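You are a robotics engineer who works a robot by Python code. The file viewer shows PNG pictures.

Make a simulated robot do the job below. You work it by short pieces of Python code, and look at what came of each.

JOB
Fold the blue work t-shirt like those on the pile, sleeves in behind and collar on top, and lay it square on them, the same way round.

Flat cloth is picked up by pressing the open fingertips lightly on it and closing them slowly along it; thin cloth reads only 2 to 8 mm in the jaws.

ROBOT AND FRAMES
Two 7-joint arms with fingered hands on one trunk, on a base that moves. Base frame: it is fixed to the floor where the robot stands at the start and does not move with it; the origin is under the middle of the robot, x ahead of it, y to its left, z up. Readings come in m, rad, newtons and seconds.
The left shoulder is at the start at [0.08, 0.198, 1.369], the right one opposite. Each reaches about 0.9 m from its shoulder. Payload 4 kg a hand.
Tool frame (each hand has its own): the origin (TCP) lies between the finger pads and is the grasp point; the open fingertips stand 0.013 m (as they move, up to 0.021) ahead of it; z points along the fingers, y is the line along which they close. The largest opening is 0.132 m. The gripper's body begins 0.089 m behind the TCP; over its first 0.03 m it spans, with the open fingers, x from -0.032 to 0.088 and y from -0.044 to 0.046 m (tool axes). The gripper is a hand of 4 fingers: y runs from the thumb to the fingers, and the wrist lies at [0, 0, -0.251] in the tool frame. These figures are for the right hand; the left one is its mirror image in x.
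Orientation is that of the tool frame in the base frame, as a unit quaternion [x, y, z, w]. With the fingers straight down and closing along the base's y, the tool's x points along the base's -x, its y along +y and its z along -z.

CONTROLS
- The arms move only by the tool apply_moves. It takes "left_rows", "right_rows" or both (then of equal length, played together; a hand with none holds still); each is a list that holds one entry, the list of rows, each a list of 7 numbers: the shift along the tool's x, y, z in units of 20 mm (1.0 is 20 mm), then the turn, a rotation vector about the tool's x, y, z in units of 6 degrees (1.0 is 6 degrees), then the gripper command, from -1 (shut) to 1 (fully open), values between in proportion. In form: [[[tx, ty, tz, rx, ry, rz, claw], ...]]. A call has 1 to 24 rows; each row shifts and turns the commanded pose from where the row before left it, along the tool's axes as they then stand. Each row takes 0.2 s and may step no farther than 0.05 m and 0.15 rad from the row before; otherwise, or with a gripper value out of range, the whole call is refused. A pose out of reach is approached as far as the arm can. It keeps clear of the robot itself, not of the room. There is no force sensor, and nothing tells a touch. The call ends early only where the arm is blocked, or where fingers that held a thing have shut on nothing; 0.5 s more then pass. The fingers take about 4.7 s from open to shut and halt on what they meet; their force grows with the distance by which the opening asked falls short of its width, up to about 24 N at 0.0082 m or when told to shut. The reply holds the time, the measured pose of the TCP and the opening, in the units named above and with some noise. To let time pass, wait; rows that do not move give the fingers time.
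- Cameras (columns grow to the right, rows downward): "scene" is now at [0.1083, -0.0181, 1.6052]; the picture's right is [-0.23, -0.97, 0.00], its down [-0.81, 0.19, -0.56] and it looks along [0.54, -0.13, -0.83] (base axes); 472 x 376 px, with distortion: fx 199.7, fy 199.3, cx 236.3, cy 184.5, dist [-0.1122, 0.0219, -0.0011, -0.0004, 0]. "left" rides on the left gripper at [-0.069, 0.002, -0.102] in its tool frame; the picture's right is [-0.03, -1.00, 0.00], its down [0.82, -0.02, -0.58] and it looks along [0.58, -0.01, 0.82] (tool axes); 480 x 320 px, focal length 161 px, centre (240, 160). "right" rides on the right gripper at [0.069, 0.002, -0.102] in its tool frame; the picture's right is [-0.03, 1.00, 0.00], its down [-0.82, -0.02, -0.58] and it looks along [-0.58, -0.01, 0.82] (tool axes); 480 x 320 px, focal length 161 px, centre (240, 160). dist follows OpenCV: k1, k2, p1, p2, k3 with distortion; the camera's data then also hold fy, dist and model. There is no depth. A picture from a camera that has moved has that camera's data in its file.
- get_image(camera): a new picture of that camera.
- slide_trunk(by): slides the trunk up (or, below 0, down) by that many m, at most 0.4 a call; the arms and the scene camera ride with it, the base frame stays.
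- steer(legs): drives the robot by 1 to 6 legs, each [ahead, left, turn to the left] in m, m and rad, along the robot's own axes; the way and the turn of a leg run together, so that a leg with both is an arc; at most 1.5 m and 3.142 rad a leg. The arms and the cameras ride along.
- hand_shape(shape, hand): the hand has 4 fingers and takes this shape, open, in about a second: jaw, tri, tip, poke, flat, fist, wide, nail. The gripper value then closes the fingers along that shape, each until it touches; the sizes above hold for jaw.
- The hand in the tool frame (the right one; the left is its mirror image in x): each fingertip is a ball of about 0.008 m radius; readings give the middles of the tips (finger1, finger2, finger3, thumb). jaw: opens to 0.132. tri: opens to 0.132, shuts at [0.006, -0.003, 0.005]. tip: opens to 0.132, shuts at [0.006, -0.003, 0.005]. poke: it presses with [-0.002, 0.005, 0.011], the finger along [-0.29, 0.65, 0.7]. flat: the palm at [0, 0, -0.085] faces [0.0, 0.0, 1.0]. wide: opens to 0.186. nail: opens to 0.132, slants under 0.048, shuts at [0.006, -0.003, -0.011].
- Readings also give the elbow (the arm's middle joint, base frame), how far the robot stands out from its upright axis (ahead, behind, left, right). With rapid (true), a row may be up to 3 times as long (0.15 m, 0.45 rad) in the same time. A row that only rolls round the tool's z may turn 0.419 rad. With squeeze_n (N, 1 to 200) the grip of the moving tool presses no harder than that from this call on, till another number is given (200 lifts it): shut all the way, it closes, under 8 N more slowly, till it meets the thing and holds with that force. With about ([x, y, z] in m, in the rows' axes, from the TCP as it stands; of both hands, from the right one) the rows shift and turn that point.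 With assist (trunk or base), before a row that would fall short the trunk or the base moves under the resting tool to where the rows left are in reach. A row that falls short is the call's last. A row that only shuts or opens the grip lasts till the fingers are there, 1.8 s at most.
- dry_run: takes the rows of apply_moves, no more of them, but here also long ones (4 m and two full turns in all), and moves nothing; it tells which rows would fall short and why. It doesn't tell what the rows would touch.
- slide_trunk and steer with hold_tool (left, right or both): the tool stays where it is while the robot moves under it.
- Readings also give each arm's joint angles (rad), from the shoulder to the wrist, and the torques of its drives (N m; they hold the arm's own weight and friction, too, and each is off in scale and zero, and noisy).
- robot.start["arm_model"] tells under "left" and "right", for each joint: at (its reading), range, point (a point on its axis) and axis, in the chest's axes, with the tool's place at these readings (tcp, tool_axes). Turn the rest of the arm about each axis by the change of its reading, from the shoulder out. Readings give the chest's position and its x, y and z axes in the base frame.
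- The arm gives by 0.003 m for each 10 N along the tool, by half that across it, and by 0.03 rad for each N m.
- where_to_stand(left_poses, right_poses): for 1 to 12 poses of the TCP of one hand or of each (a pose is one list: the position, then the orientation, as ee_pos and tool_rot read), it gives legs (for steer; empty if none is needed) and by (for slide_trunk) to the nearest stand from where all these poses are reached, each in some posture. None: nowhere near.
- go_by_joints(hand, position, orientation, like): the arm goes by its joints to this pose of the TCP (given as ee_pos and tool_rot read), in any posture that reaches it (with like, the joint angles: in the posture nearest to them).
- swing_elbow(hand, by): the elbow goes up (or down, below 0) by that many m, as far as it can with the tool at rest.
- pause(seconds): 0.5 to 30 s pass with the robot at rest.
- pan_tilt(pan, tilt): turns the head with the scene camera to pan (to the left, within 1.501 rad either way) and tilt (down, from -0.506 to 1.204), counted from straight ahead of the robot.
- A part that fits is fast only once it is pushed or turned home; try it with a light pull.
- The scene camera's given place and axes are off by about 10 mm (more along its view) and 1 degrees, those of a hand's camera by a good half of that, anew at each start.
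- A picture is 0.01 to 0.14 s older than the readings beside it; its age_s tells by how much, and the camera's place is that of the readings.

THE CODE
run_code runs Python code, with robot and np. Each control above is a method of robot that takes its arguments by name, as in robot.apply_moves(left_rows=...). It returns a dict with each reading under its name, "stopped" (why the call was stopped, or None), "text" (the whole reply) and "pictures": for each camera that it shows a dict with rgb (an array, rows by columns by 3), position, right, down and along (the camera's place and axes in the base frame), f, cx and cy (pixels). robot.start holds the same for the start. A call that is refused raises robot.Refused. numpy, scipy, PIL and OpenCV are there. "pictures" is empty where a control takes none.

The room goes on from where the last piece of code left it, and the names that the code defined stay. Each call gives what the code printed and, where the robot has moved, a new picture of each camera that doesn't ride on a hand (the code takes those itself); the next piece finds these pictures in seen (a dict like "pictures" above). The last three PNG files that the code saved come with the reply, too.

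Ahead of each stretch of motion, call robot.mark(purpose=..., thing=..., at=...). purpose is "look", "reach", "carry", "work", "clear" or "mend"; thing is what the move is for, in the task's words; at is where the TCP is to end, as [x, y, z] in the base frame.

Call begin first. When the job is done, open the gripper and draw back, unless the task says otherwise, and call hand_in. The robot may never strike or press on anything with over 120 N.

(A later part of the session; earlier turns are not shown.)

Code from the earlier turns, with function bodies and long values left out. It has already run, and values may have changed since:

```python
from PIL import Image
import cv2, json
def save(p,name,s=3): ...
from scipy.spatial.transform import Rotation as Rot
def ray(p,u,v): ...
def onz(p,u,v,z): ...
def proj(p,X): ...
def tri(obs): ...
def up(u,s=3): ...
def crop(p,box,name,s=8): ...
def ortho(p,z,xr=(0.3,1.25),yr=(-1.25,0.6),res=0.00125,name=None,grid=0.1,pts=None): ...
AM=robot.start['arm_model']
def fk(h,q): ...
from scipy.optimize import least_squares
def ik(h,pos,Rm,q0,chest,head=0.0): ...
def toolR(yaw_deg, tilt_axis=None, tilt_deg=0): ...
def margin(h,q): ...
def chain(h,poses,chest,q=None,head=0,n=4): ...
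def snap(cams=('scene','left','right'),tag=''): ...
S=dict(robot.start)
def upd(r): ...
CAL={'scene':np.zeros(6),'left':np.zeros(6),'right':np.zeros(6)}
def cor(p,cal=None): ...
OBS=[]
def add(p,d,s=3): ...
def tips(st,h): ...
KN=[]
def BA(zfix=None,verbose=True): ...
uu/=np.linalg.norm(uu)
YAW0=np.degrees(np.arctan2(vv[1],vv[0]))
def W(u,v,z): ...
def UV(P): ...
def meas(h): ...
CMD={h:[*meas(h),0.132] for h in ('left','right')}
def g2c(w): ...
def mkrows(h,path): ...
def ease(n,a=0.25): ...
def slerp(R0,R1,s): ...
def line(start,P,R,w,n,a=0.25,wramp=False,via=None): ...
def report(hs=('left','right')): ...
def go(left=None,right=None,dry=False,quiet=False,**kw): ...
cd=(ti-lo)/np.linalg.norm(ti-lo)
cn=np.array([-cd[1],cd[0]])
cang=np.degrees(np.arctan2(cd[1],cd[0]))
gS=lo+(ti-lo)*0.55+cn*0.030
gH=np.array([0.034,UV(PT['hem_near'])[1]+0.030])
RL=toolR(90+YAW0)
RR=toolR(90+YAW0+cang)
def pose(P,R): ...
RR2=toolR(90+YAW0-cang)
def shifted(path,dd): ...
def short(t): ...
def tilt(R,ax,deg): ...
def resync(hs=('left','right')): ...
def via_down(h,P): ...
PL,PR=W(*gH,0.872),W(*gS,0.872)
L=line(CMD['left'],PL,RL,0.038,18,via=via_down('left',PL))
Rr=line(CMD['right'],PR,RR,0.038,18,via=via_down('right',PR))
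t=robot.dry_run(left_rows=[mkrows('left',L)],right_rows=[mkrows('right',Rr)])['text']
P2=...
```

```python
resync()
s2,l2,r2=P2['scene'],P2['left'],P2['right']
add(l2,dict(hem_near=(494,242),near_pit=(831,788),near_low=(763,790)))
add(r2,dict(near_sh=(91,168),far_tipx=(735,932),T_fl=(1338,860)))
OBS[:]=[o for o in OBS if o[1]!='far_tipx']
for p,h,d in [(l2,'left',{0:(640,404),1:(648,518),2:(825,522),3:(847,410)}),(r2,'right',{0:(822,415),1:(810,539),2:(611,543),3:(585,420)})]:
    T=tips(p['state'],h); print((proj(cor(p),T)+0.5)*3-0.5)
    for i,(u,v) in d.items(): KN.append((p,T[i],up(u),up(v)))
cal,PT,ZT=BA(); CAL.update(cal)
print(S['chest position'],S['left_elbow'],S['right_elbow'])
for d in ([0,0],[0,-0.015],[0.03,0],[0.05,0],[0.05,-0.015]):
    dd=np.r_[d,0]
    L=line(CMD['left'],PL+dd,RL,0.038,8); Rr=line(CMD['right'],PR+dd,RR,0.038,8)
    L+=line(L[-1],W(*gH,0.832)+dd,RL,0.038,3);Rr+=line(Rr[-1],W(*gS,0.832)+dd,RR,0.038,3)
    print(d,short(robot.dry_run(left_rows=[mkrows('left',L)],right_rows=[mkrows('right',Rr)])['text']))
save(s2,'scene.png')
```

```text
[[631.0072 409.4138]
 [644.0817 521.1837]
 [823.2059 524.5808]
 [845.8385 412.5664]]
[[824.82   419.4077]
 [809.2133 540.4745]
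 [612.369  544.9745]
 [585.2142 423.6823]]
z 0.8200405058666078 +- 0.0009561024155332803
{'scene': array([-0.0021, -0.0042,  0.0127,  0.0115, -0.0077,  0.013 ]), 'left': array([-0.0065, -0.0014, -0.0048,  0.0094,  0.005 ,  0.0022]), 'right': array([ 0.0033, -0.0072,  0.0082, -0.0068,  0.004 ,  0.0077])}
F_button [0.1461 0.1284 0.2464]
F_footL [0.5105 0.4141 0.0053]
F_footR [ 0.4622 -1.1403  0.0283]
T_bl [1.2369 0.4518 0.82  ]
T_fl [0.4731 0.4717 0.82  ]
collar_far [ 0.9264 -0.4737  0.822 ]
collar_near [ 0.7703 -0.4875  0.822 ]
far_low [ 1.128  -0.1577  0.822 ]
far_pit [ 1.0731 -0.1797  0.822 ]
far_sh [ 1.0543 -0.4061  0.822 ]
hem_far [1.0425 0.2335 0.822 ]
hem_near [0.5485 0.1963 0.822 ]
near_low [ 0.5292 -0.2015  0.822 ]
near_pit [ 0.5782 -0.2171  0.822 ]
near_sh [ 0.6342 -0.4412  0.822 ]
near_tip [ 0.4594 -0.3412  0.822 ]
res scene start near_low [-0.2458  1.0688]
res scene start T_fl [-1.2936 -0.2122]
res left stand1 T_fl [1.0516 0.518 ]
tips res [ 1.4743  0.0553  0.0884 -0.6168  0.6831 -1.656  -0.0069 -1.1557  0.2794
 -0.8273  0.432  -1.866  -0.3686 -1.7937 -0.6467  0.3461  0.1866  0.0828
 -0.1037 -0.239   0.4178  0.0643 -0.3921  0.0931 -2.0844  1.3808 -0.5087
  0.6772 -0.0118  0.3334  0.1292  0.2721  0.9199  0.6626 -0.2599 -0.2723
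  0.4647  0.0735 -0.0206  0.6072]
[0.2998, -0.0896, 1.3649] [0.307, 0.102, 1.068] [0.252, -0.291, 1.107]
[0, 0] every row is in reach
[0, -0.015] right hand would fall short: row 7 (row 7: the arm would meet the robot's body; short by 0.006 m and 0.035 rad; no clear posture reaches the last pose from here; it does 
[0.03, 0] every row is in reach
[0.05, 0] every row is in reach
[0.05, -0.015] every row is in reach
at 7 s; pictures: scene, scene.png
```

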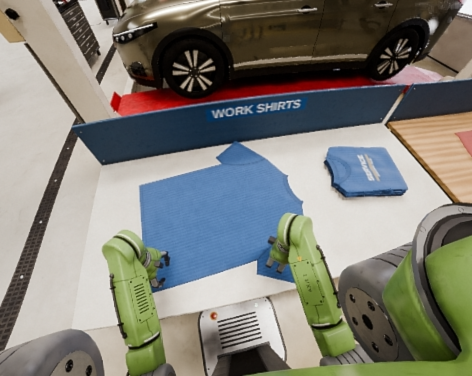

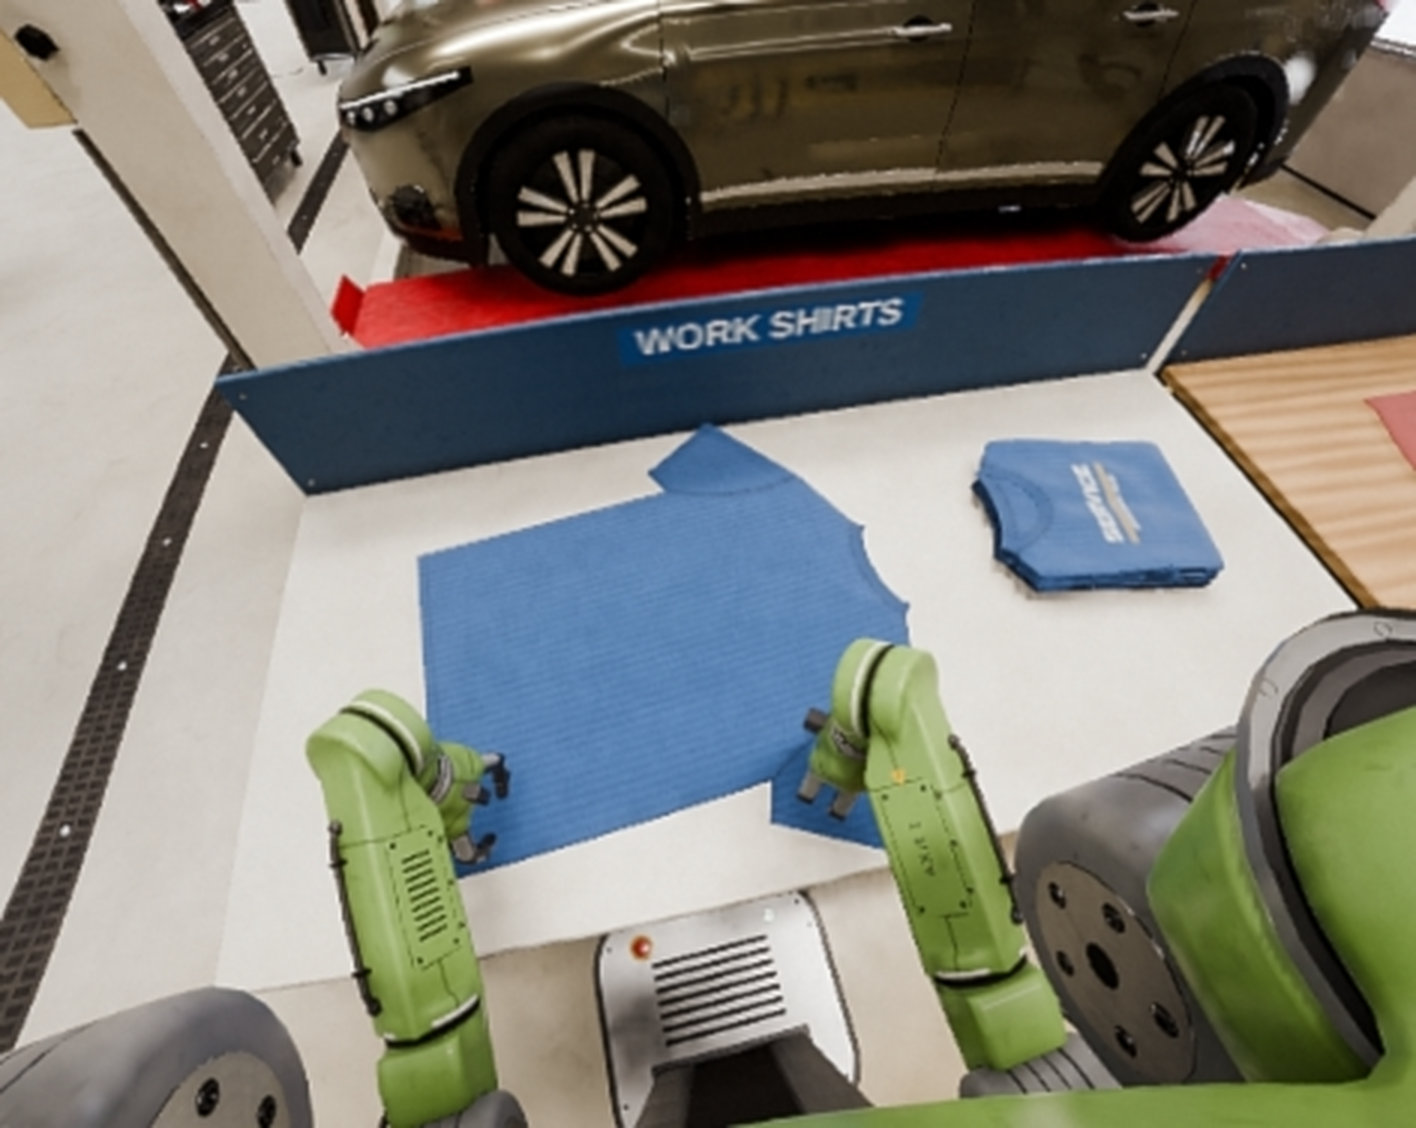

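```python
O=(PT['hem_far']+PT['hem_near'])/2; O[2]=0
uu=(PT['collar_far']+PT['collar_near'])/2-O; uu[2]=0; uu/=np.linalg.norm(uu); vv=np.array([-uu[1],uu[0],0]); YAW0=np.degrees(np.arctan2(vv[1],vv[0]))
lo,ti=UV(PT['near_low']),UV(PT['near_tip'])
gS=lo+(ti-lo)*0.52+cn*0.032; gH=np.array([0.036,UV(PT['hem_near'])[1]+0.032])
def go2(*a,**k):
    r=go(*a,**k)
    if r.get('stopped'): resync()
    return r
PL,PR=W(*gH,0.842),W(*gS,0.842)
L=line(CMD['left'],PL,RL,0.038,10,via=[PL+[0,0,0.02]]); Rr=line(CMD['right'],PR,RR,0.038,10,via=[PR+[0,0,0.02]])
t=robot.dry_run(left_rows=[mkrows('left',L)],right_rows=[mkrows('right',Rr)])['text']; print(short(t))
if 'every row' in t:
    go2(L,Rr)
    P3=snap(tag='hover2')
    for c in ('left','right'): save(P3[c],c+'.png',2)
```

```text
every row is in reach
STOPPED stopped in row 4 (left hand): the arm was blocked (arm near the robot's body); the commanded pose is now the measured one
left pos [0.6017 0.134  0.8808] uv [ 0.066  -0.1993] err mm [ 18.6 -28.7  38.8] rot [ -0.3  -0.  -21.9] w 0.0382 
   q [0.12, -0.717, 0.71, 1.908, 2.203, 2.447, -1.368] tau [0.0, 1.31, 7.09, 6.12, -0.12, 0.15, -0.09] 
   tips [[-0.0181, 0.0276, 0.0046], [0.0184, 0.0267, 0.0048], [0.0185, -0.0263, 0.0048], [-0.0183, -0.0266, 0.0051]] tipz [0.8681 0.8681 0.8681 0.8676]
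right pos [ 0.5517 -0.2828  0.8812] uv [ 0.4778 -0.2808] err mm [30.1  5.6 39.2] rot [  0.1  -0.1 -14.3] w 0.037 
   q [-0.024, -1.023, 0.866, 1.941, 2.346, 2.229, -0.061] tau [-0.13, -0.23, 5.83, 6.41, 0.04, 0.28, 0.1] 
   tips [[0.0184, 0.0267, 0.0045], [-0.0184, 0.0274, 0.0048], [-0.0178, -0.0264, 0.0046], [0.0184, -0.0269, 0.0055]] tipz [0.8686 0.8684 0.8687 0.8677]
at 8 s; pictures: scene, left.png, right.png
```

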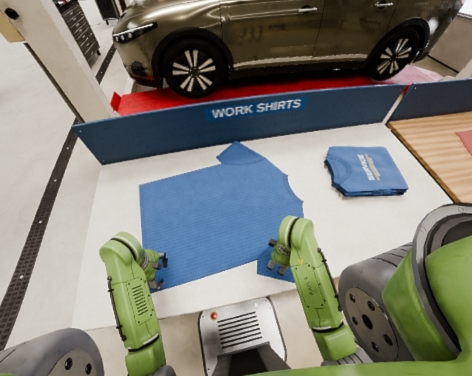

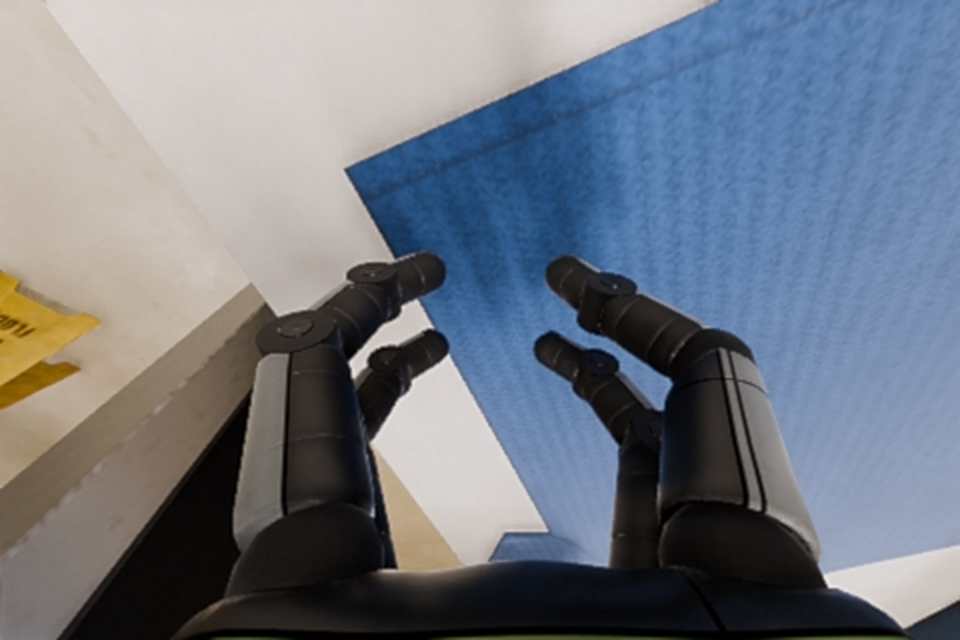

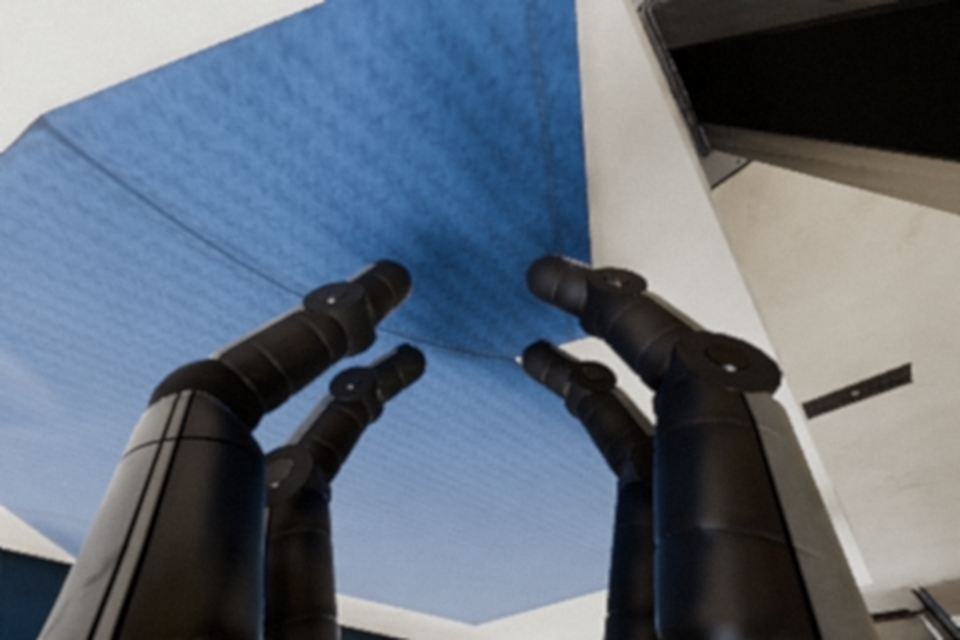

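```python
def family(h,P,R,chest,head=0):
    q=np.array(S[h+'_joint angles']); rg=np.array(AM[h]['range'])
    Rz=Rot.from_euler('z',head).as_matrix(); pl=Rz.T@(np.array(P)-chest); Rl=Rz.T@R
    for j3 in (1.2,0.9,0.6,0.3,0.0,-0.3):
        def f(x):
            p,Rr_,_,_=fk(h,x); return np.r_[(p-pl)*10,Rot.from_matrix(Rr_@Rl.T).as_rotvec()*3,x[2]-j3]
        s=least_squares(f,np.clip(q,rg[:,0]+1e-3,rg[:,1]-1e-3),bounds=(rg[:,0],rg[:,1])); q=s.x
        pts=fk(h,q)[2]; print(np.round(q,2),round(s.cost,5),'j3pt',np.round(pts[2],3),'elbow',np.round(pts[3],3))
ch=np.array(S['chest position'])
print('now',fk('left',S['left_joint angles'])[2][2:4],fk('right',S['right_joint angles'])[2][2:4])
for dx in (0,-0.05,-0.1):
    print(dx,'left');family('left',PL,RL,ch+[dx,0,0]);print('right');family('right',PR,RR,ch+[dx,0,0])
```

```text
now [[-0.0306  0.1844 -0.1265]
 [ 0.0042  0.1885 -0.2946]] [[-0.0643 -0.2009 -0.0874]
 [-0.0548 -0.2007 -0.2589]]
0 left
[ 0.26 -1.09  1.2   1.48  2.51  1.95 -0.82] 0.0 j3pt [-0.065  0.159 -0.078] elbow [-0.012  0.173 -0.241]
[ 0.26 -0.9   0.9   1.7   2.42  2.1  -0.9 ] 0.0 j3pt [-0.048  0.164 -0.104] elbow [-0.013  0.173 -0.272]
[ 0.26 -0.72  0.6   1.9   2.34  2.23 -0.98] 0.0 j3pt [-0.028  0.169 -0.127] elbow [-0.012  0.173 -0.298]
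[ 0.26 -0.54  0.3   2.08  2.28  2.33 -1.05] 0.0 j3pt [-0.005  0.175 -0.144] elbow [-0.009  0.174 -0.315]
[ 0.26 -0.38  0.    2.25  2.24  2.39 -1.09] 0.0 j3pt [ 0.019  0.182 -0.156] elbow [-0.008  0.174 -0.325]
[ 0.26 -0.22 -0.3   2.4   2.23  2.4  -1.1 ] 0.0 j3pt [ 0.043  0.188 -0.164] elbow [-0.008  0.174 -0.327]
right
[ 0.01 -1.15  1.    1.74  2.49  1.98 -0.21] 0.03105 j3pt [-0.074 -0.196 -0.068] elbow [-0.064 -0.196 -0.24 ]
[ 0.01 -1.15  0.89  1.85  2.51  1.95 -0.19] 6e-05 j3pt [-0.074 -0.196 -0.068] elbow [-0.083 -0.196 -0.24 ]
[ 0.01 -0.96  0.6   2.04  2.44  2.07 -0.25] 0.0 j3pt [-0.059 -0.196 -0.096] elbow [-0.085 -0.196 -0.266]
[ 0.01 -0.78  0.3   2.22  2.39  2.17 -0.31] 0.0 j3pt [-0.039 -0.196 -0.119] elbow [-0.084 -0.196 -0.285]
[ 0.01 -0.61  0.    2.39  2.35  2.22 -0.34] 0.0 j3pt [-0.017 -0.196 -0.138] elbow [-0.084 -0.196 -0.296]
[ 0.01 -0.46 -0.3   2.54  2.34  2.23 -0.35] 0.0 j3pt [ 0.005 -0.197 -0.151] elbow [-0.084 -0.196 -0.298]
-0.05 left
[ 0.21 -0.9   1.2   1.34  2.47  2.01 -0.8 ] 0.0 j3pt [-0.049  0.17  -0.105] elbow [ 0.034  0.188 -0.254]
[ 0.21 -0.72  0.9   1.56  2.39  2.16 -0.89] 0.0 j3pt [-0.03   0.174 -0.126] elbow [ 0.034  0.188 -0.285]
[ 0.21 -0.55  0.6   1.77  2.3   2.29 -0.97] 0.0 j3pt [-0.007  0.179 -0.143] elbow [ 0.036  0.188 -0.309]
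[ 0.21 -0.38  0.3   1.96  2.23  2.4  -1.04] 0.0 j3pt [ 0.017  0.184 -0.156] elbow [ 0.039  0.189 -0.326]
[ 0.21 -0.22  0.    2.13  2.19  2.46 -1.08] 0.0 j3pt [ 0.043  0.19  -0.164] elbow [ 0.041  0.189 -0.335]
[ 0.21 -0.07 -0.3   2.28  2.18  2.47 -1.09] 0.0 j3pt [ 0.067  0.195 -0.167] elbow [ 0.041  0.189 -0.337]
right
[ 0.01 -1.15  1.19  1.54  2.52  1.92 -0.17] 9e-05 j3pt [-0.074 -0.196 -0.068] elbow [-0.032 -0.197 -0.235]
[ 0.01 -0.97  0.9   1.74  2.44  2.06 -0.25] 0.0 j3pt [-0.059 -0.196 -0.095] elbow [-0.035 -0.197 -0.265]
[ 0.01 -0.78  0.6   1.94  2.37  2.2  -0.32] 0.0 j3pt [-0.039 -0.197 -0.119] elbow [-0.034 -0.197 -0.291]
[ 0.01 -0.6   0.3   2.12  2.3   2.3  -0.39] 0.0 j3pt [-0.016 -0.197 -0.138] elbow [-0.032 -0.197 -0.309]
[ 0.01 -0.44  0.    2.29  2.26  2.35 -0.43] 0.0 j3pt [ 0.008 -0.197 -0.152] elbow [-0.031 -0.197 -0.319]
[ 0.01 -0.28 -0.3   2.44  2.26  2.37 -0.43] 0.0 j3pt [ 0.032 -0.197 -0.161] elbow [-0.03  -0.197 -0.321]
-0.1 left
[ 0.18 -0.71  1.2   1.16  2.46  2.03 -0.78] 0.0 j3pt [-0.028  0.178 -0.128] elbow [ 0.082  0.198 -0.258]
[ 0.18 -0.55  0.9   1.4   2.38  2.18 -0.87] 0.0 j3pt [-0.008  0.182 -0.143] elbow [ 0.082  0.198 -0.288]
[ 0.18 -0.39  0.6   1.62  2.29  2.31 -0.95] 0.0 j3pt [ 0.016  0.186 -0.155] elbow [ 0.085  0.199 -0.312]
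[ 0.18 -0.23  0.3   1.82  2.22  2.41 -1.02] 0.0 j3pt [ 0.041  0.191 -0.163] elbow [ 0.087  0.199 -0.328]
[ 0.18 -0.08  0.    1.99  2.18  2.47 -1.06] 0.0 j3pt [ 0.066  0.195 -0.167] elbow [ 0.089  0.199 -0.337]
[ 0.18  0.08 -0.3   2.14  2.17  2.48 -1.07] 0.0 j3pt [ 0.092  0.2   -0.167] elbow [ 0.09   0.199 -0.339]
right
[ 0.01 -0.96  1.2   1.39  2.48  1.99 -0.21] 0.0 j3pt [-0.059 -0.197 -0.096] elbow [ 0.016 -0.197 -0.251]
[ 0.01 -0.79  0.9   1.61  2.4   2.15 -0.29] 0.0 j3pt [-0.04  -0.197 -0.119] elbow [ 0.015 -0.197 -0.281]
[ 0.01 -0.61  0.6   1.82  2.32  2.28 -0.37] 0.0 j3pt [-0.017 -0.197 -0.138] elbow [ 0.017 -0.197 -0.306]
[ 0.01 -0.44  0.3   2.01  2.25  2.38 -0.44] 0.0 j3pt [ 0.008 -0.197 -0.152] elbow [ 0.02  -0.197 -0.323]
[ 0.01 -0.28  0.    2.17  2.2   2.44 -0.49] 0.0 j3pt [ 0.033 -0.197 -0.161] elbow [ 0.022 -0.197 -0.333]
[ 0.01 -0.12 -0.3   2.33  2.2   2.45 -0.49] 0.0 j3pt [ 0.058 -0.197 -0.166] elbow [ 0.022 -0.197 -0.334]
at 8 s; pictures: none, as the robot has not moved
```

```python
upd(robot.swing_elbow(hand='left',by=-0.035)); print(S['left_joint angles'],S['left_elbow']); resync(['left'])
L=line(CMD['left'],PL,RL,0.038,8,via=[PL+[0,0,0.02]]); Rr=line(CMD['right'],PR,RR,0.038,8,via=[PR+[0,0,0.02]])
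t=robot.dry_run(left_rows=[mkrows('left',L)],right_rows=[mkrows('right',Rr)])['text']; print(short(t))
if 'every row' in t and S['left_joint angles'][1]>-0.55:
    go2(L,Rr)
    P3=snap(tag='hover2')
    for c in ('left','right'): save(P3[c],c+'.png',2)
```

```text
[0.122, -0.719, 0.712, 1.909, 2.203, 2.449, -1.368] [0.303, 0.099, 1.067]
every row is in reach
at 9 s; pictures: scene
```

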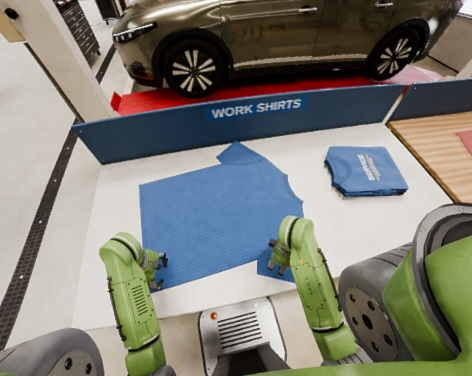

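```python
print(S['text'][:300]); print(S['text'][-300:])
ch=np.array(S['chest position']); q0=np.array(S['left_joint angles'])
PLh=W(*gH,0.875)
qt,e1,e2=ik('left',PLh,RL,np.array([0.26,-0.45,0.15,2.2,2.2,2.45,-1.1]),ch); print(qt,e1,e2,fk('left',qt)[2][2:4])
for s in np.linspace(0,1,5): print(fk('left',q0+(qt-q0)*s)[0]+ch)
```

```text
time_s: 9.1
left_ee_pos: [0.6012, 0.1341, 0.8811]
left_tool_rot: [-0.593, 0.805, -0.002, -0.002]
left_grip_width: 0.0382
left_shape: jaw
left_fingertips: [[-0.0181, 0.0276, 0.0046], [0.0184, 0.0267, 0.0048], [0.0185, -0.0263, 0.0048], [-0.0183, -0.0266, 0.0051]]
left_joint angles: [0.122, -0.719, 0.
0.244, -0.29, 1.103]
trunk travel left (down, up): [-0.772, 0.068]
robot x, y, heading: [0.3018, -0.088, -0.004]
stands out: [0.37, 0.28, 0.32, 0.28]
chest position: [0.2987, -0.0895, 1.362]
chest axes: [[1.0, 0.0003, -0.0001], [-0.0003, 1.0, 0.0], [0.0001, 0.0, 1.0]]
head pan, tilt: [-0.229, 0.981]
[ 0.2599 -0.4843  0.2454  2.2055  2.0904  2.5839 -1.2331] 2.9305504034867396e-06 1.0342051812659674e-05 [[ 0.0034  0.1775 -0.1485]
 [-0.0009  0.1762 -0.3202]]
[0.6005 0.1336 0.8816]
[0.596  0.1414 0.8784]
[0.5915 0.1488 0.8762]
[0.5873 0.1559 0.8751]
[0.5831 0.1627 0.875 ]
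at 9 s; pictures: none, as the robot has not moved
```

```python
try:
    upd(robot.go_by_joints(hand='left',position=[float(x) for x in PLh],orientation=[float(x) for x in Rot.from_matrix(RL).as_quat()],like=[float(x) for x in qt]))
    CMD['left']=[PLh,RL,0.038]; report(['left']); print(S['chest position'],S['time_s'])
except robot.Refused as e: print('refused',e)
```

```text
left pos [0.5829 0.163  0.8747] uv [ 0.0356 -0.2159] err mm [-0.2  0.3 -0.3] rot [-0.3 -0.2 -0.2] w 0.0382 
   q [0.271, -0.705, 0.611, 2.0, 2.204, 2.445, -1.136] tau [-1.04, 1.0, 6.72, 5.75, -0.08, 0.06, 0.01] 
   tips [[-0.0181, 0.0276, 0.0046], [0.0184, 0.0267, 0.0048], [0.0185, -0.0263, 0.0048], [-0.0183, -0.0266, 0.0051]] tipz [0.8619 0.8619 0.8621 0.8616]
[0.2987, -0.0895, 1.3586] 10.3
at 10 s; pictures: scene
```

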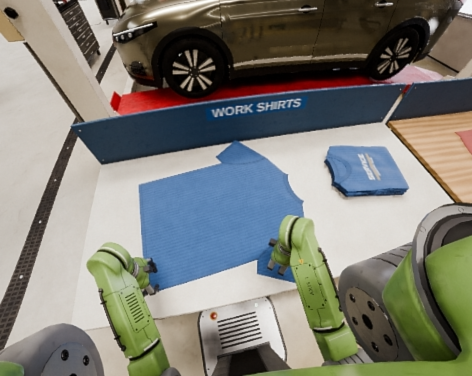

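```python
report(['right'])
L=line(CMD['left'],PL,RL,0.038,7); Rr=line(CMD['right'],PR,RR,0.038,7,via=[PR+[0,0,0.02]])
go2(L,Rr); print(S['chest position'])
P3=snap(tag='hover2')
for c in ('left','right'): save(P3[c],c+'.png',2)
```

```text
right pos [ 0.5511 -0.2828  0.8813] uv [ 0.4778 -0.2814] err mm [-0.6  0.   0.1] rot [-0.1 -0.2 -0. ] w 0.037 
   q [-0.024, -1.054, 0.909, 1.925, 2.349, 2.224, -0.059] tau [0.03, 0.7, 5.78, 6.42, 0.08, 0.22, 0.11] 
   tips [[0.0184, 0.0267, 0.0045], [-0.0184, 0.0274, 0.0048], [-0.0178, -0.0264, 0.0046], [0.0184, -0.0269, 0.0055]] tipz [0.8687 0.8685 0.8688 0.8678]
left pos [0.5834 0.1625 0.8417] uv [ 0.0362 -0.2154] err mm [ 0.3 -0.2 -0.3] rot [-0.2 -0.   0.2] w 0.0382 
   q [0.264, -0.684, 0.552, 1.951, 2.309, 2.292, -1.019] tau [-0.64, 0.93, 6.54, 5.95, 0.03, 0.05, -0.03] 
   tips [[-0.0181, 0.0276, 0.0046], [0.0184, 0.0267, 0.0048], [0.0185, -0.0263, 0.0048], [-0.0183, -0.0266, 0.0051]] tipz [0.8291 0.829  0.8289 0.8285]
right pos [ 0.5217 -0.2884  0.8425] uv [ 0.4811 -0.3111] err mm [ 0.1 -0.   0.5] rot [ 0.1 -0.2  0.1] w 0.037 
   q [0.016, -1.072, 0.757, 1.97, 2.464, 2.033, -0.239] tau [0.48, -1.63, 4.89, 5.99, 0.03, 0.33, 0.07] 
   tips [[0.0184, 0.0267, 0.0045], [-0.0184, 0.0274, 0.0048], [-0.0178, -0.0264, 0.0046], [0.0184, -0.0269, 0.0055]] tipz [0.8299 0.8297 0.83   0.829 ]
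[0.2987, -0.0895, 1.3546]
at 12 s; pictures: scene, left.png, right.png
```

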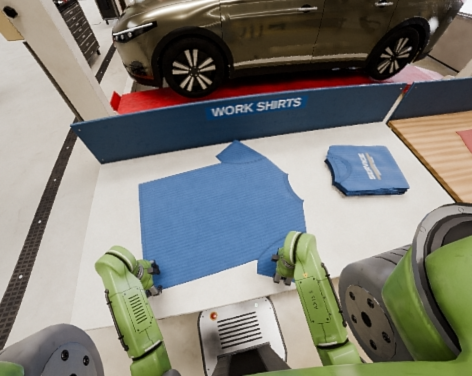

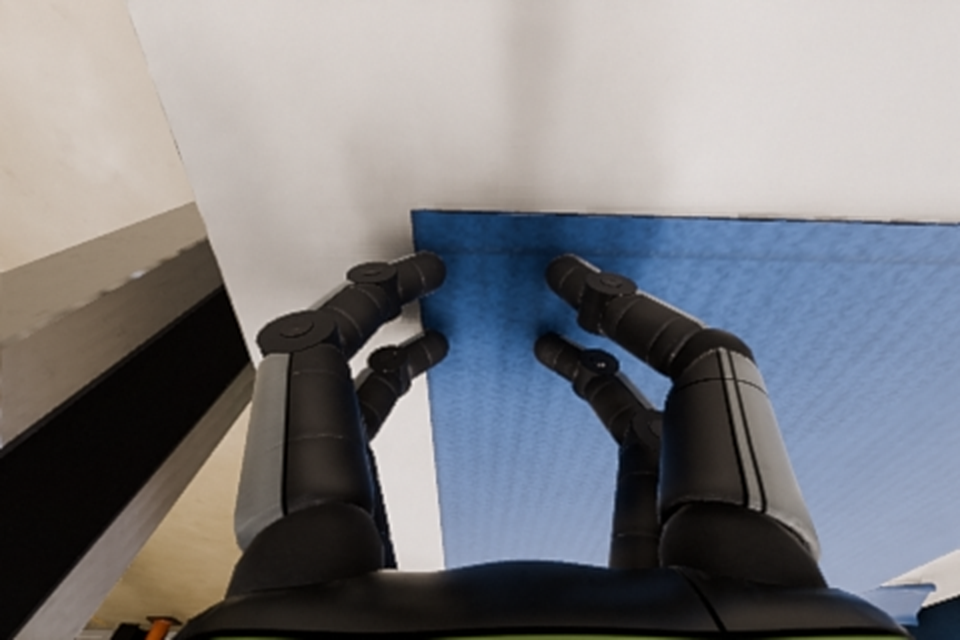

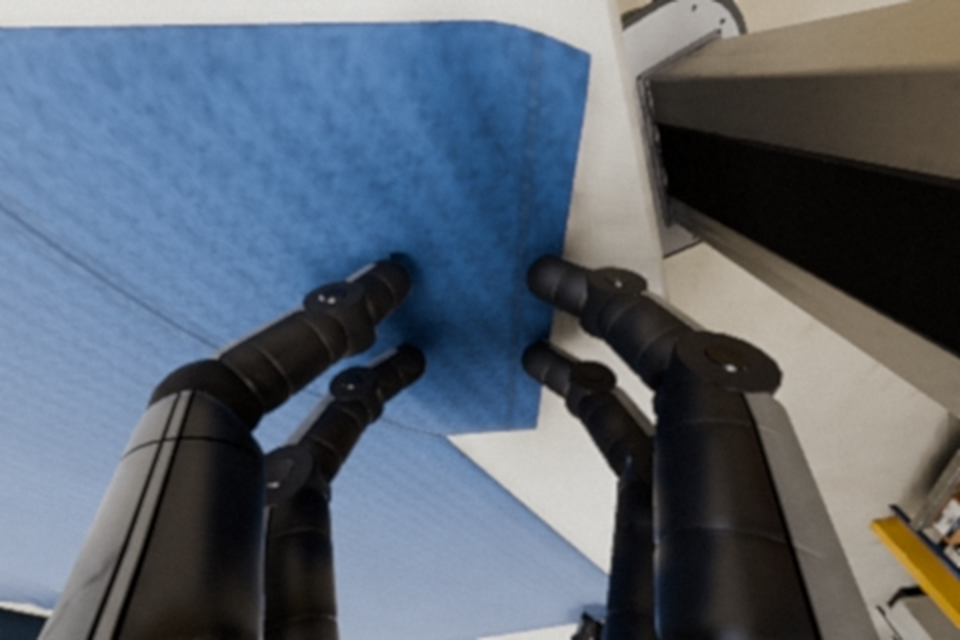

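```python
L=line(CMD['left'],W(*gH,0.832),RL,0.038,4); Rr=line(CMD['right'],W(*gS,0.832),RR,0.038,4)
go2(L,Rr); print(S['chest position'])
P4=snap(('left','right'),tag='touch')
def duo(P,name='hands.png',s=2):
    im=np.hstack([P['left']['rgb'],P['right']['rgb']]); Image.fromarray(im).resize((im.shape[1]*s,im.shape[0]*s),Image.LANCZOS).save(name)
duo(P4)
```

```text
left pos [0.5833 0.1626 0.8355] uv [ 0.0361 -0.2155] err mm [ 0.2 -0.1  3.5] rot [-0.1 -0.2  0.2] w 0.0386 
   q [0.264, -0.703, 0.581, 1.92, 2.335, 2.253, -0.993] tau [-0.24, -1.27, 3.74, 3.28, -0.05, 0.11, -0.07] 
   tips [[-0.0181, 0.0276, 0.0046], [0.0184, 0.0267, 0.0048], [0.0185, -0.0263, 0.0048], [-0.0183, -0.0266, 0.0051]] tipz [0.8228 0.8226 0.8228 0.8225]
right pos [ 0.5209 -0.2883  0.8355] uv [ 0.4809 -0.3119] err mm [-0.7  0.1  3.5] rot [ 0.3 -0.2  0.1] w 0.0381 
   q [0.014, -1.033, 0.702, 1.991, 2.464, 2.037, -0.239] tau [0.05, -2.48, 2.61, 4.19, -0.02, 0.13, 0.09] 
   tips [[0.018, 0.0266, 0.0049], [-0.0184, 0.0274, 0.0048], [-0.018, -0.0265, 0.0054], [0.0184, -0.0269, 0.0055]] tipz [0.8225 0.8228 0.8222 0.8219]
[0.2972, -0.0898, 1.3518]
at 13 s; pictures: scene, hands.png
```

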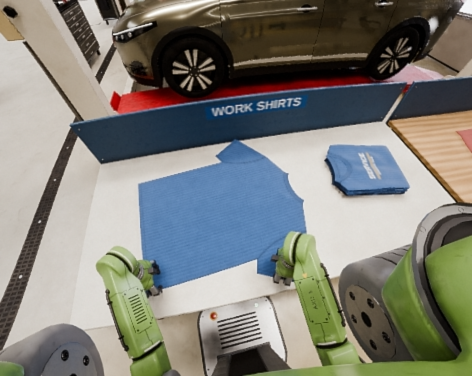

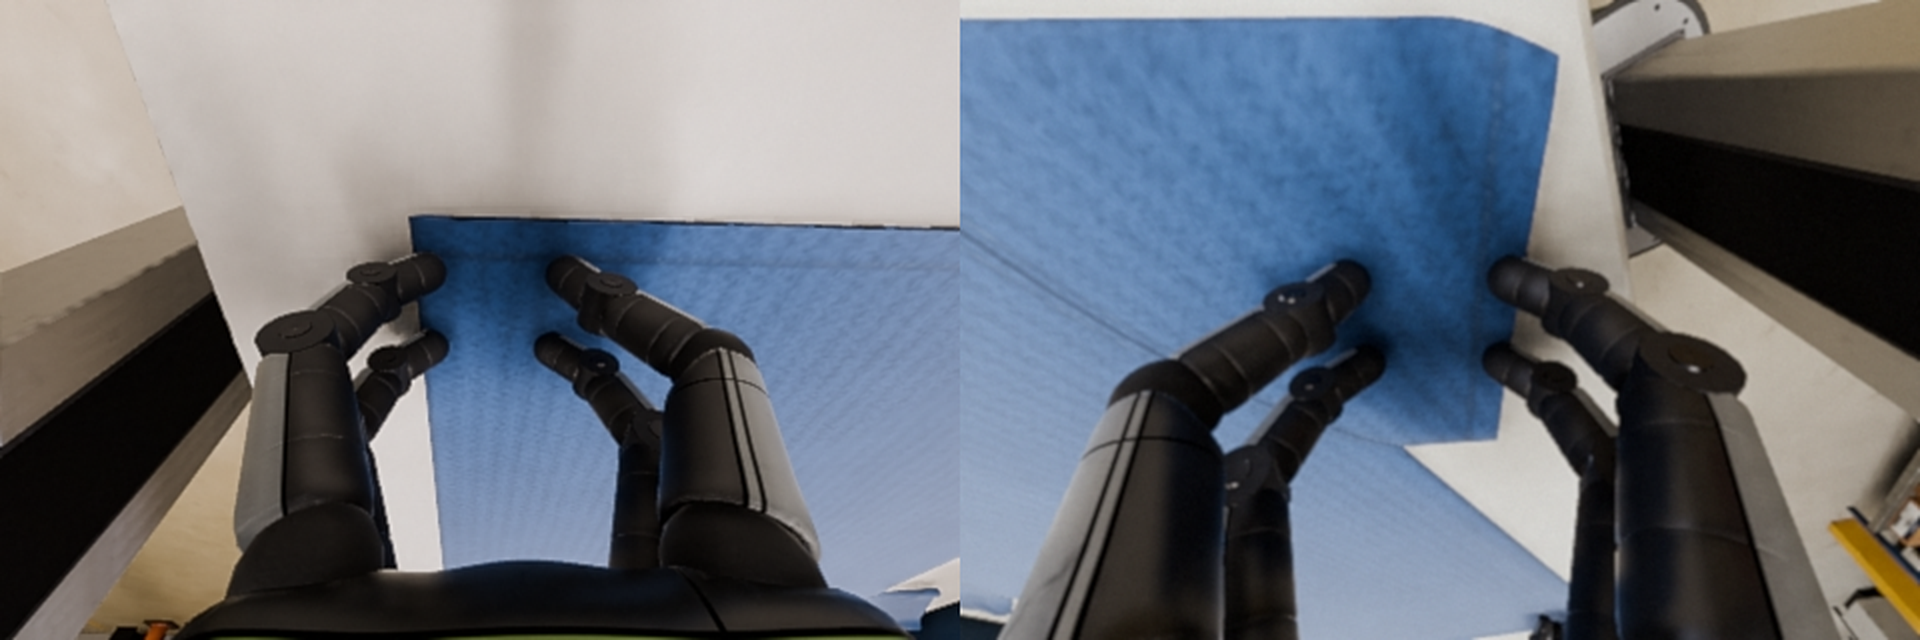

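```python
def pinch(h,inward,z,w0,follow=1.0,step=0.004,wend=0.004):
    p,R,_=CMD[h]; out=[]; w=w0; inward=np.array(inward)
    while True:
        w-=step; ww=max(w,wend)
        q=p+inward*follow*(w0-ww)/2; q[2]=z
        out.append((q,R,w if w>0.0125 else 0.0))
        if w<=wend: break
    out+= [out[-1]]
    return out
nS=cn[0]*uu+cn[1]*vv
robot.mark(purpose='work',thing='pinch the near hem corner and near sleeve of the blue work t-shirt',at=[float(x) for x in W(*gS,0.833)+nS*0.017])
L=pinch('left',vv,0.833,0.038); Rr=pinch('right',nS,0.833,0.038); print(len(L))
go2(L,Rr)
P5=snap(('left','right'),tag='pinched'); duo(P5)
```

```text
10
left pos [0.6001 0.1638 0.8344] uv [ 0.0361 -0.1987] err mm [ 0.  -0.1  1.4] rot [-0.2 -0.1  0.2] w 0.0118 
   q [0.25, -0.653, 0.592, 1.871, 2.321, 2.276, -0.993] tau [-0.8, 1.94, 6.35, 4.93, 0.02, 0.08, -0.03] 
   tips [[-0.0179, 0.0063, 0.0026], [0.0187, 0.008, 0.0025], [0.0188, -0.0077, 0.0022], [-0.0187, -0.0088, 0.003]] tipz [0.8237 0.824  0.8243 0.8233]
right pos [ 0.5357 -0.2958  0.8342] uv [ 0.4895 -0.2977] err mm [-1.1  0.1  1.2] rot [ 0.1 -0.2  0.1] w 0.0109 
   q [0.061, -0.993, 0.728, 1.944, 2.447, 2.065, -0.302] tau [0.33, -0.22, 4.42, 5.72, -0.14, 0.03, 0.06] 
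   tips [[0.0175, 0.007, 0.0022], [-0.0177, 0.0075, 0.0033], [-0.0175, -0.0067, 0.0031], [0.018, -0.01, 0.0025]] tipz [0.8239 0.8229 0.8232 0.8237]
at 16 s; pictures: scene, hands.png
```

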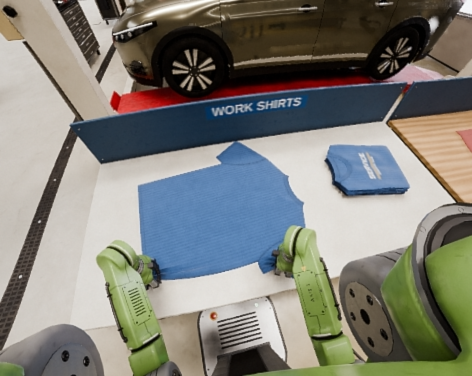

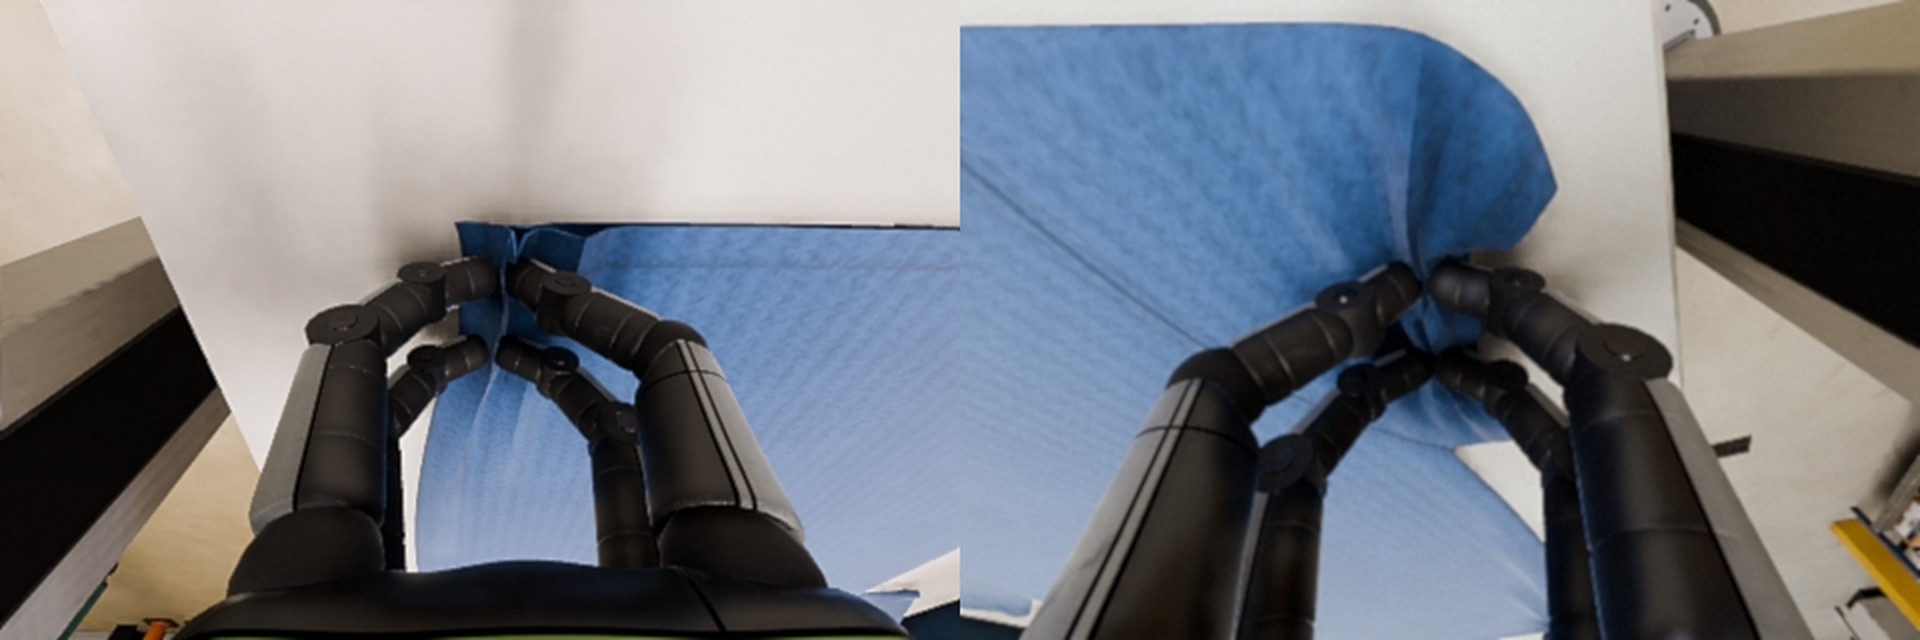

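```python
def foldpath(h,Pend,Rend,peak,n,a=0.2,rnd=0.22,rot0=0.1):
    p0,R0,w=CMD[h]; Pend=np.array(Pend); out=[]
    f=lambda s:(np.sqrt(1+rnd**2)-np.sqrt((2*s-1)**2+rnd**2))/(np.sqrt(1+rnd**2)-rnd)
    for s in ease(n,a):
        q=p0+(Pend-p0)*s; q[2]+=peak*f(s)+0.006*np.sin(np.pi*s**0.35)
        t=np.clip((s-rot0)/(1-rot0),0,1)
        out.append((q,slerp(R0,Rend,t),w))
    return out
EL=W(0.036,-0.074,0.847); ER=W(0.481,0.026,0.847)
RLe=tilt(RL,-uu,25); cdm=cd[0]*uu-cd[1]*vv
RRe=tilt(toolR(90+YAW0-cang),-cdm,20)
L=foldpath('left',EL,RLe,0.045,22); Rr=foldpath('right',ER,RRe,0.125,22)
for a,b in list(zip(L,Rr))[::3]: print(UV(a[0]),round(a[0][2],3),UV(b[0]),round(b[0][2],3))
t=robot.dry_run(left_rows=[mkrows('left',L)],right_rows=[mkrows('right',Rr)])['text']; print(t)
```

```text
[ 0.036  -0.1979] 0.837 [ 0.4897 -0.2945] 0.838
[ 0.036  -0.1857] 0.852 [ 0.4888 -0.2631] 0.872
[ 0.036  -0.1646] 0.871 [ 0.4874 -0.2085] 0.923
[ 0.036  -0.1434] 0.887 [ 0.4859 -0.1535] 0.964
[ 0.036  -0.1221] 0.884 [ 0.4844 -0.0985] 0.954
[ 0.036  -0.1009] 0.869 [ 0.4829 -0.0435] 0.91
[ 0.036  -0.0812] 0.853 [0.4815 0.0074] 0.864
[ 0.036 -0.074] 0.847 [0.481 0.026] 0.847
every row is in reach
left fingertips at the last pose, as now bent (base frame): [[0.716, 0.191, 0.848], [0.718, 0.155, 0.849], [0.732, 0.156, 0.842], [0.73, 0.192, 0.84]]
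right fingertips at the last pose, as now bent (base frame): [[0.862, -0.282, 0.848], [0.841, -0.252, 0.848], [0.852, -0.245, 0.843], [0.875, -0.273, 0.842]]
at 16 s; pictures: scene
```

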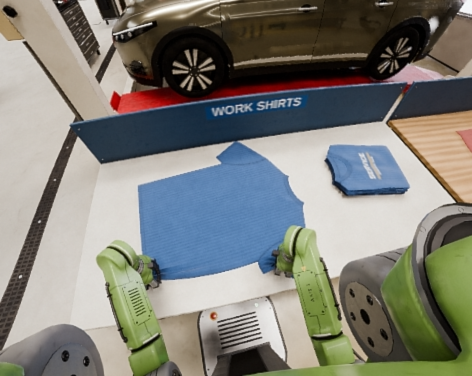

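```python
robot.mark(purpose='work',thing='fold the near side and sleeve of the blue work t-shirt in',at=[float(x) for x in ER])
go2(L,Rr); print(S['chest position'])
P6=snap(tag='fold1'); duo(P6)
def shirtview(p,z=0.824,name='o1.png',ur=(-0.1,0.8),vr=(-0.42,0.42),res=0.0008,lines=(-0.1375,0.1375),ret=False):
    vs=np.arange(vr[1],vr[0],-res); us=np.arange(ur[0],ur[1],res); V,U=np.meshgrid(vs,us,indexing='ij')
    X=O+U.reshape(-1,1)*uu+V.reshape(-1,1)*vv+[0,0,z]
    uv=proj(cor(p),X).astype(np.float32)
    im=np.ascontiguousarray(cv2.remap(p['rgb'],uv[:,0].reshape(U.shape),uv[:,1].reshape(U.shape),cv2.INTER_CUBIC)); ov=im.copy()
    for v in np.arange(np.ceil(vr[0]/.05)*.05,vr[1],.05):
        r=int(round((vr[1]-v)/res)); cv2.line(ov,(0,r),(im.shape[1],r),(255,0,0),1)
        for i in (im,ov): cv2.putText(i,'%.2f'%v,(2,r-2),0,0.45,(255,0,0),1)
    for u in np.arange(np.ceil(ur[0]/.05)*.05,ur[1],.05):
        c=int(round((u-ur[0])/res)); cv2.line(ov,(c,0),(c,im.shape[0]),(255,0,0),1)
        for i in (im,ov): cv2.putText(i,'%.2f'%u,(c+2,12),0,0.45,(255,0,0),1)
    im=cv2.addWeighted(im,0.8,ov,0.2,0)
    for v in lines:
        r=int(round((vr[1]-v)/res))
        for c in range(0,im.shape[1],20): cv2.line(im,(c,r),(c+5,r),(255,255,0),1)
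    if ret: return im
    Image.fromarray(im).save(name)
shirtview(P6['scene'])
```

```text
left pos [0.7245 0.1738 0.8471] uv [ 0.0356 -0.0739] err mm [0.1 0.4 0.1] rot [ 0.1 -0.2  0.2] w 0.0117 
   q [0.162, 0.012, 0.785, 0.817, 1.871, 2.789, -1.321] tau [-0.65, 11.29, 10.56, 5.08, -0.1, 0.22, -0.03] 
   tips [[-0.0179, 0.0063, 0.0026], [0.0187, 0.008, 0.0025], [0.0188, -0.0077, 0.0022], [-0.0187, -0.0088, 0.003]] tipz [0.8394 0.8401 0.8338 0.8327]
right pos [ 0.8573 -0.2631  0.8479] uv [0.4813 0.0254] err mm [-0.5 -0.4  0.9] rot [-0.2 -0.2 -0.2] w 0.0106 
   q [-0.134, 0.565, 0.494, 0.361, 2.236, 2.145, -1.218] tau [0.08, 22.13, 10.99, 5.49, -0.15, 0.21, 0.04] 
   tips [[0.0175, 0.007, 0.0022], [-0.0177, 0.0075, 0.0033], [-0.0175, -0.0067, 0.0031], [0.0183, -0.0088, 0.0033]] tipz [0.8403 0.8393 0.8346 0.8339]
[0.3025, -0.089, 1.3592]
at 22 s; pictures: scene, hands.png, o1.png
```

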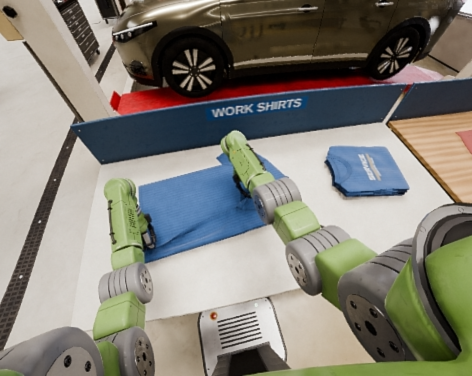

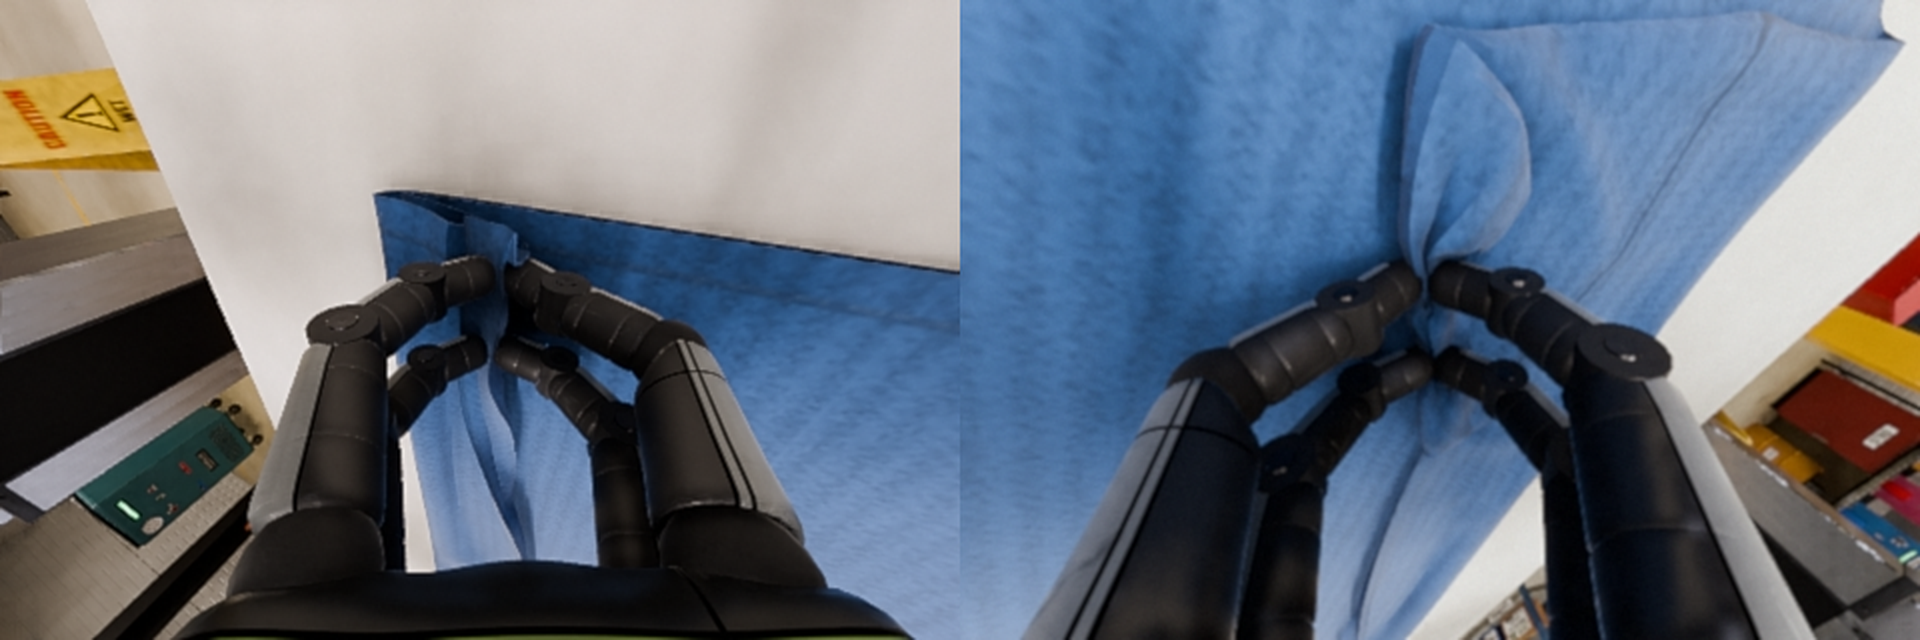

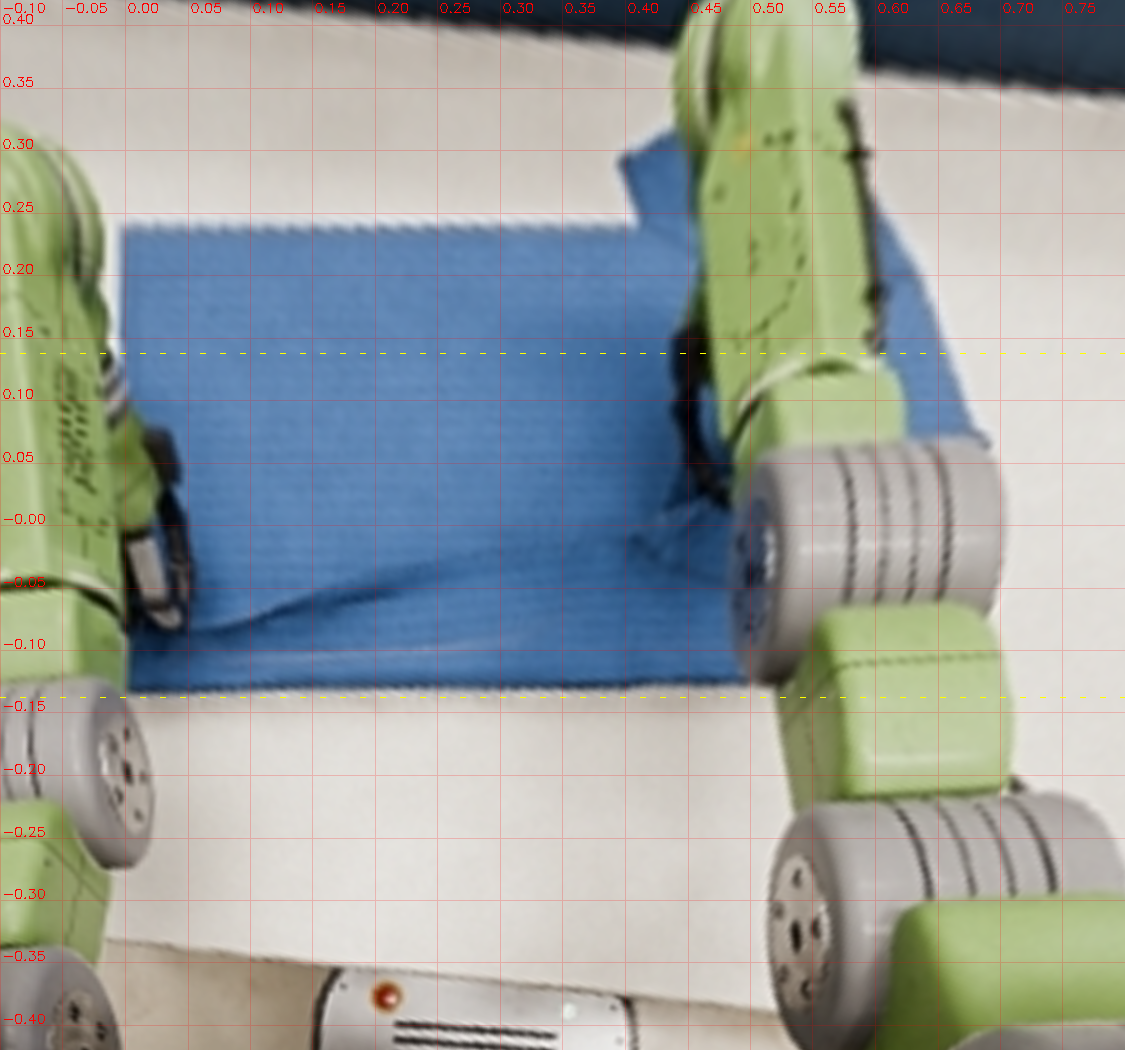

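```python
a=shirtview(P6['left'],0.824,ur=(-0.05,0.45),vr=(-0.22,0.28),res=0.0007,ret=True)
b=shirtview(P6['right'],0.824,ur=(0.3,0.8),vr=(-0.22,0.28),res=0.0007,ret=True)
Image.fromarray(np.hstack([a,b])).save('o1.png')
shirtview(P3['scene'],name='o2.png')
save(P6['right'],'right.png')
```

```text
at 22 s; pictures: o1.png, o2.png, right.png
```

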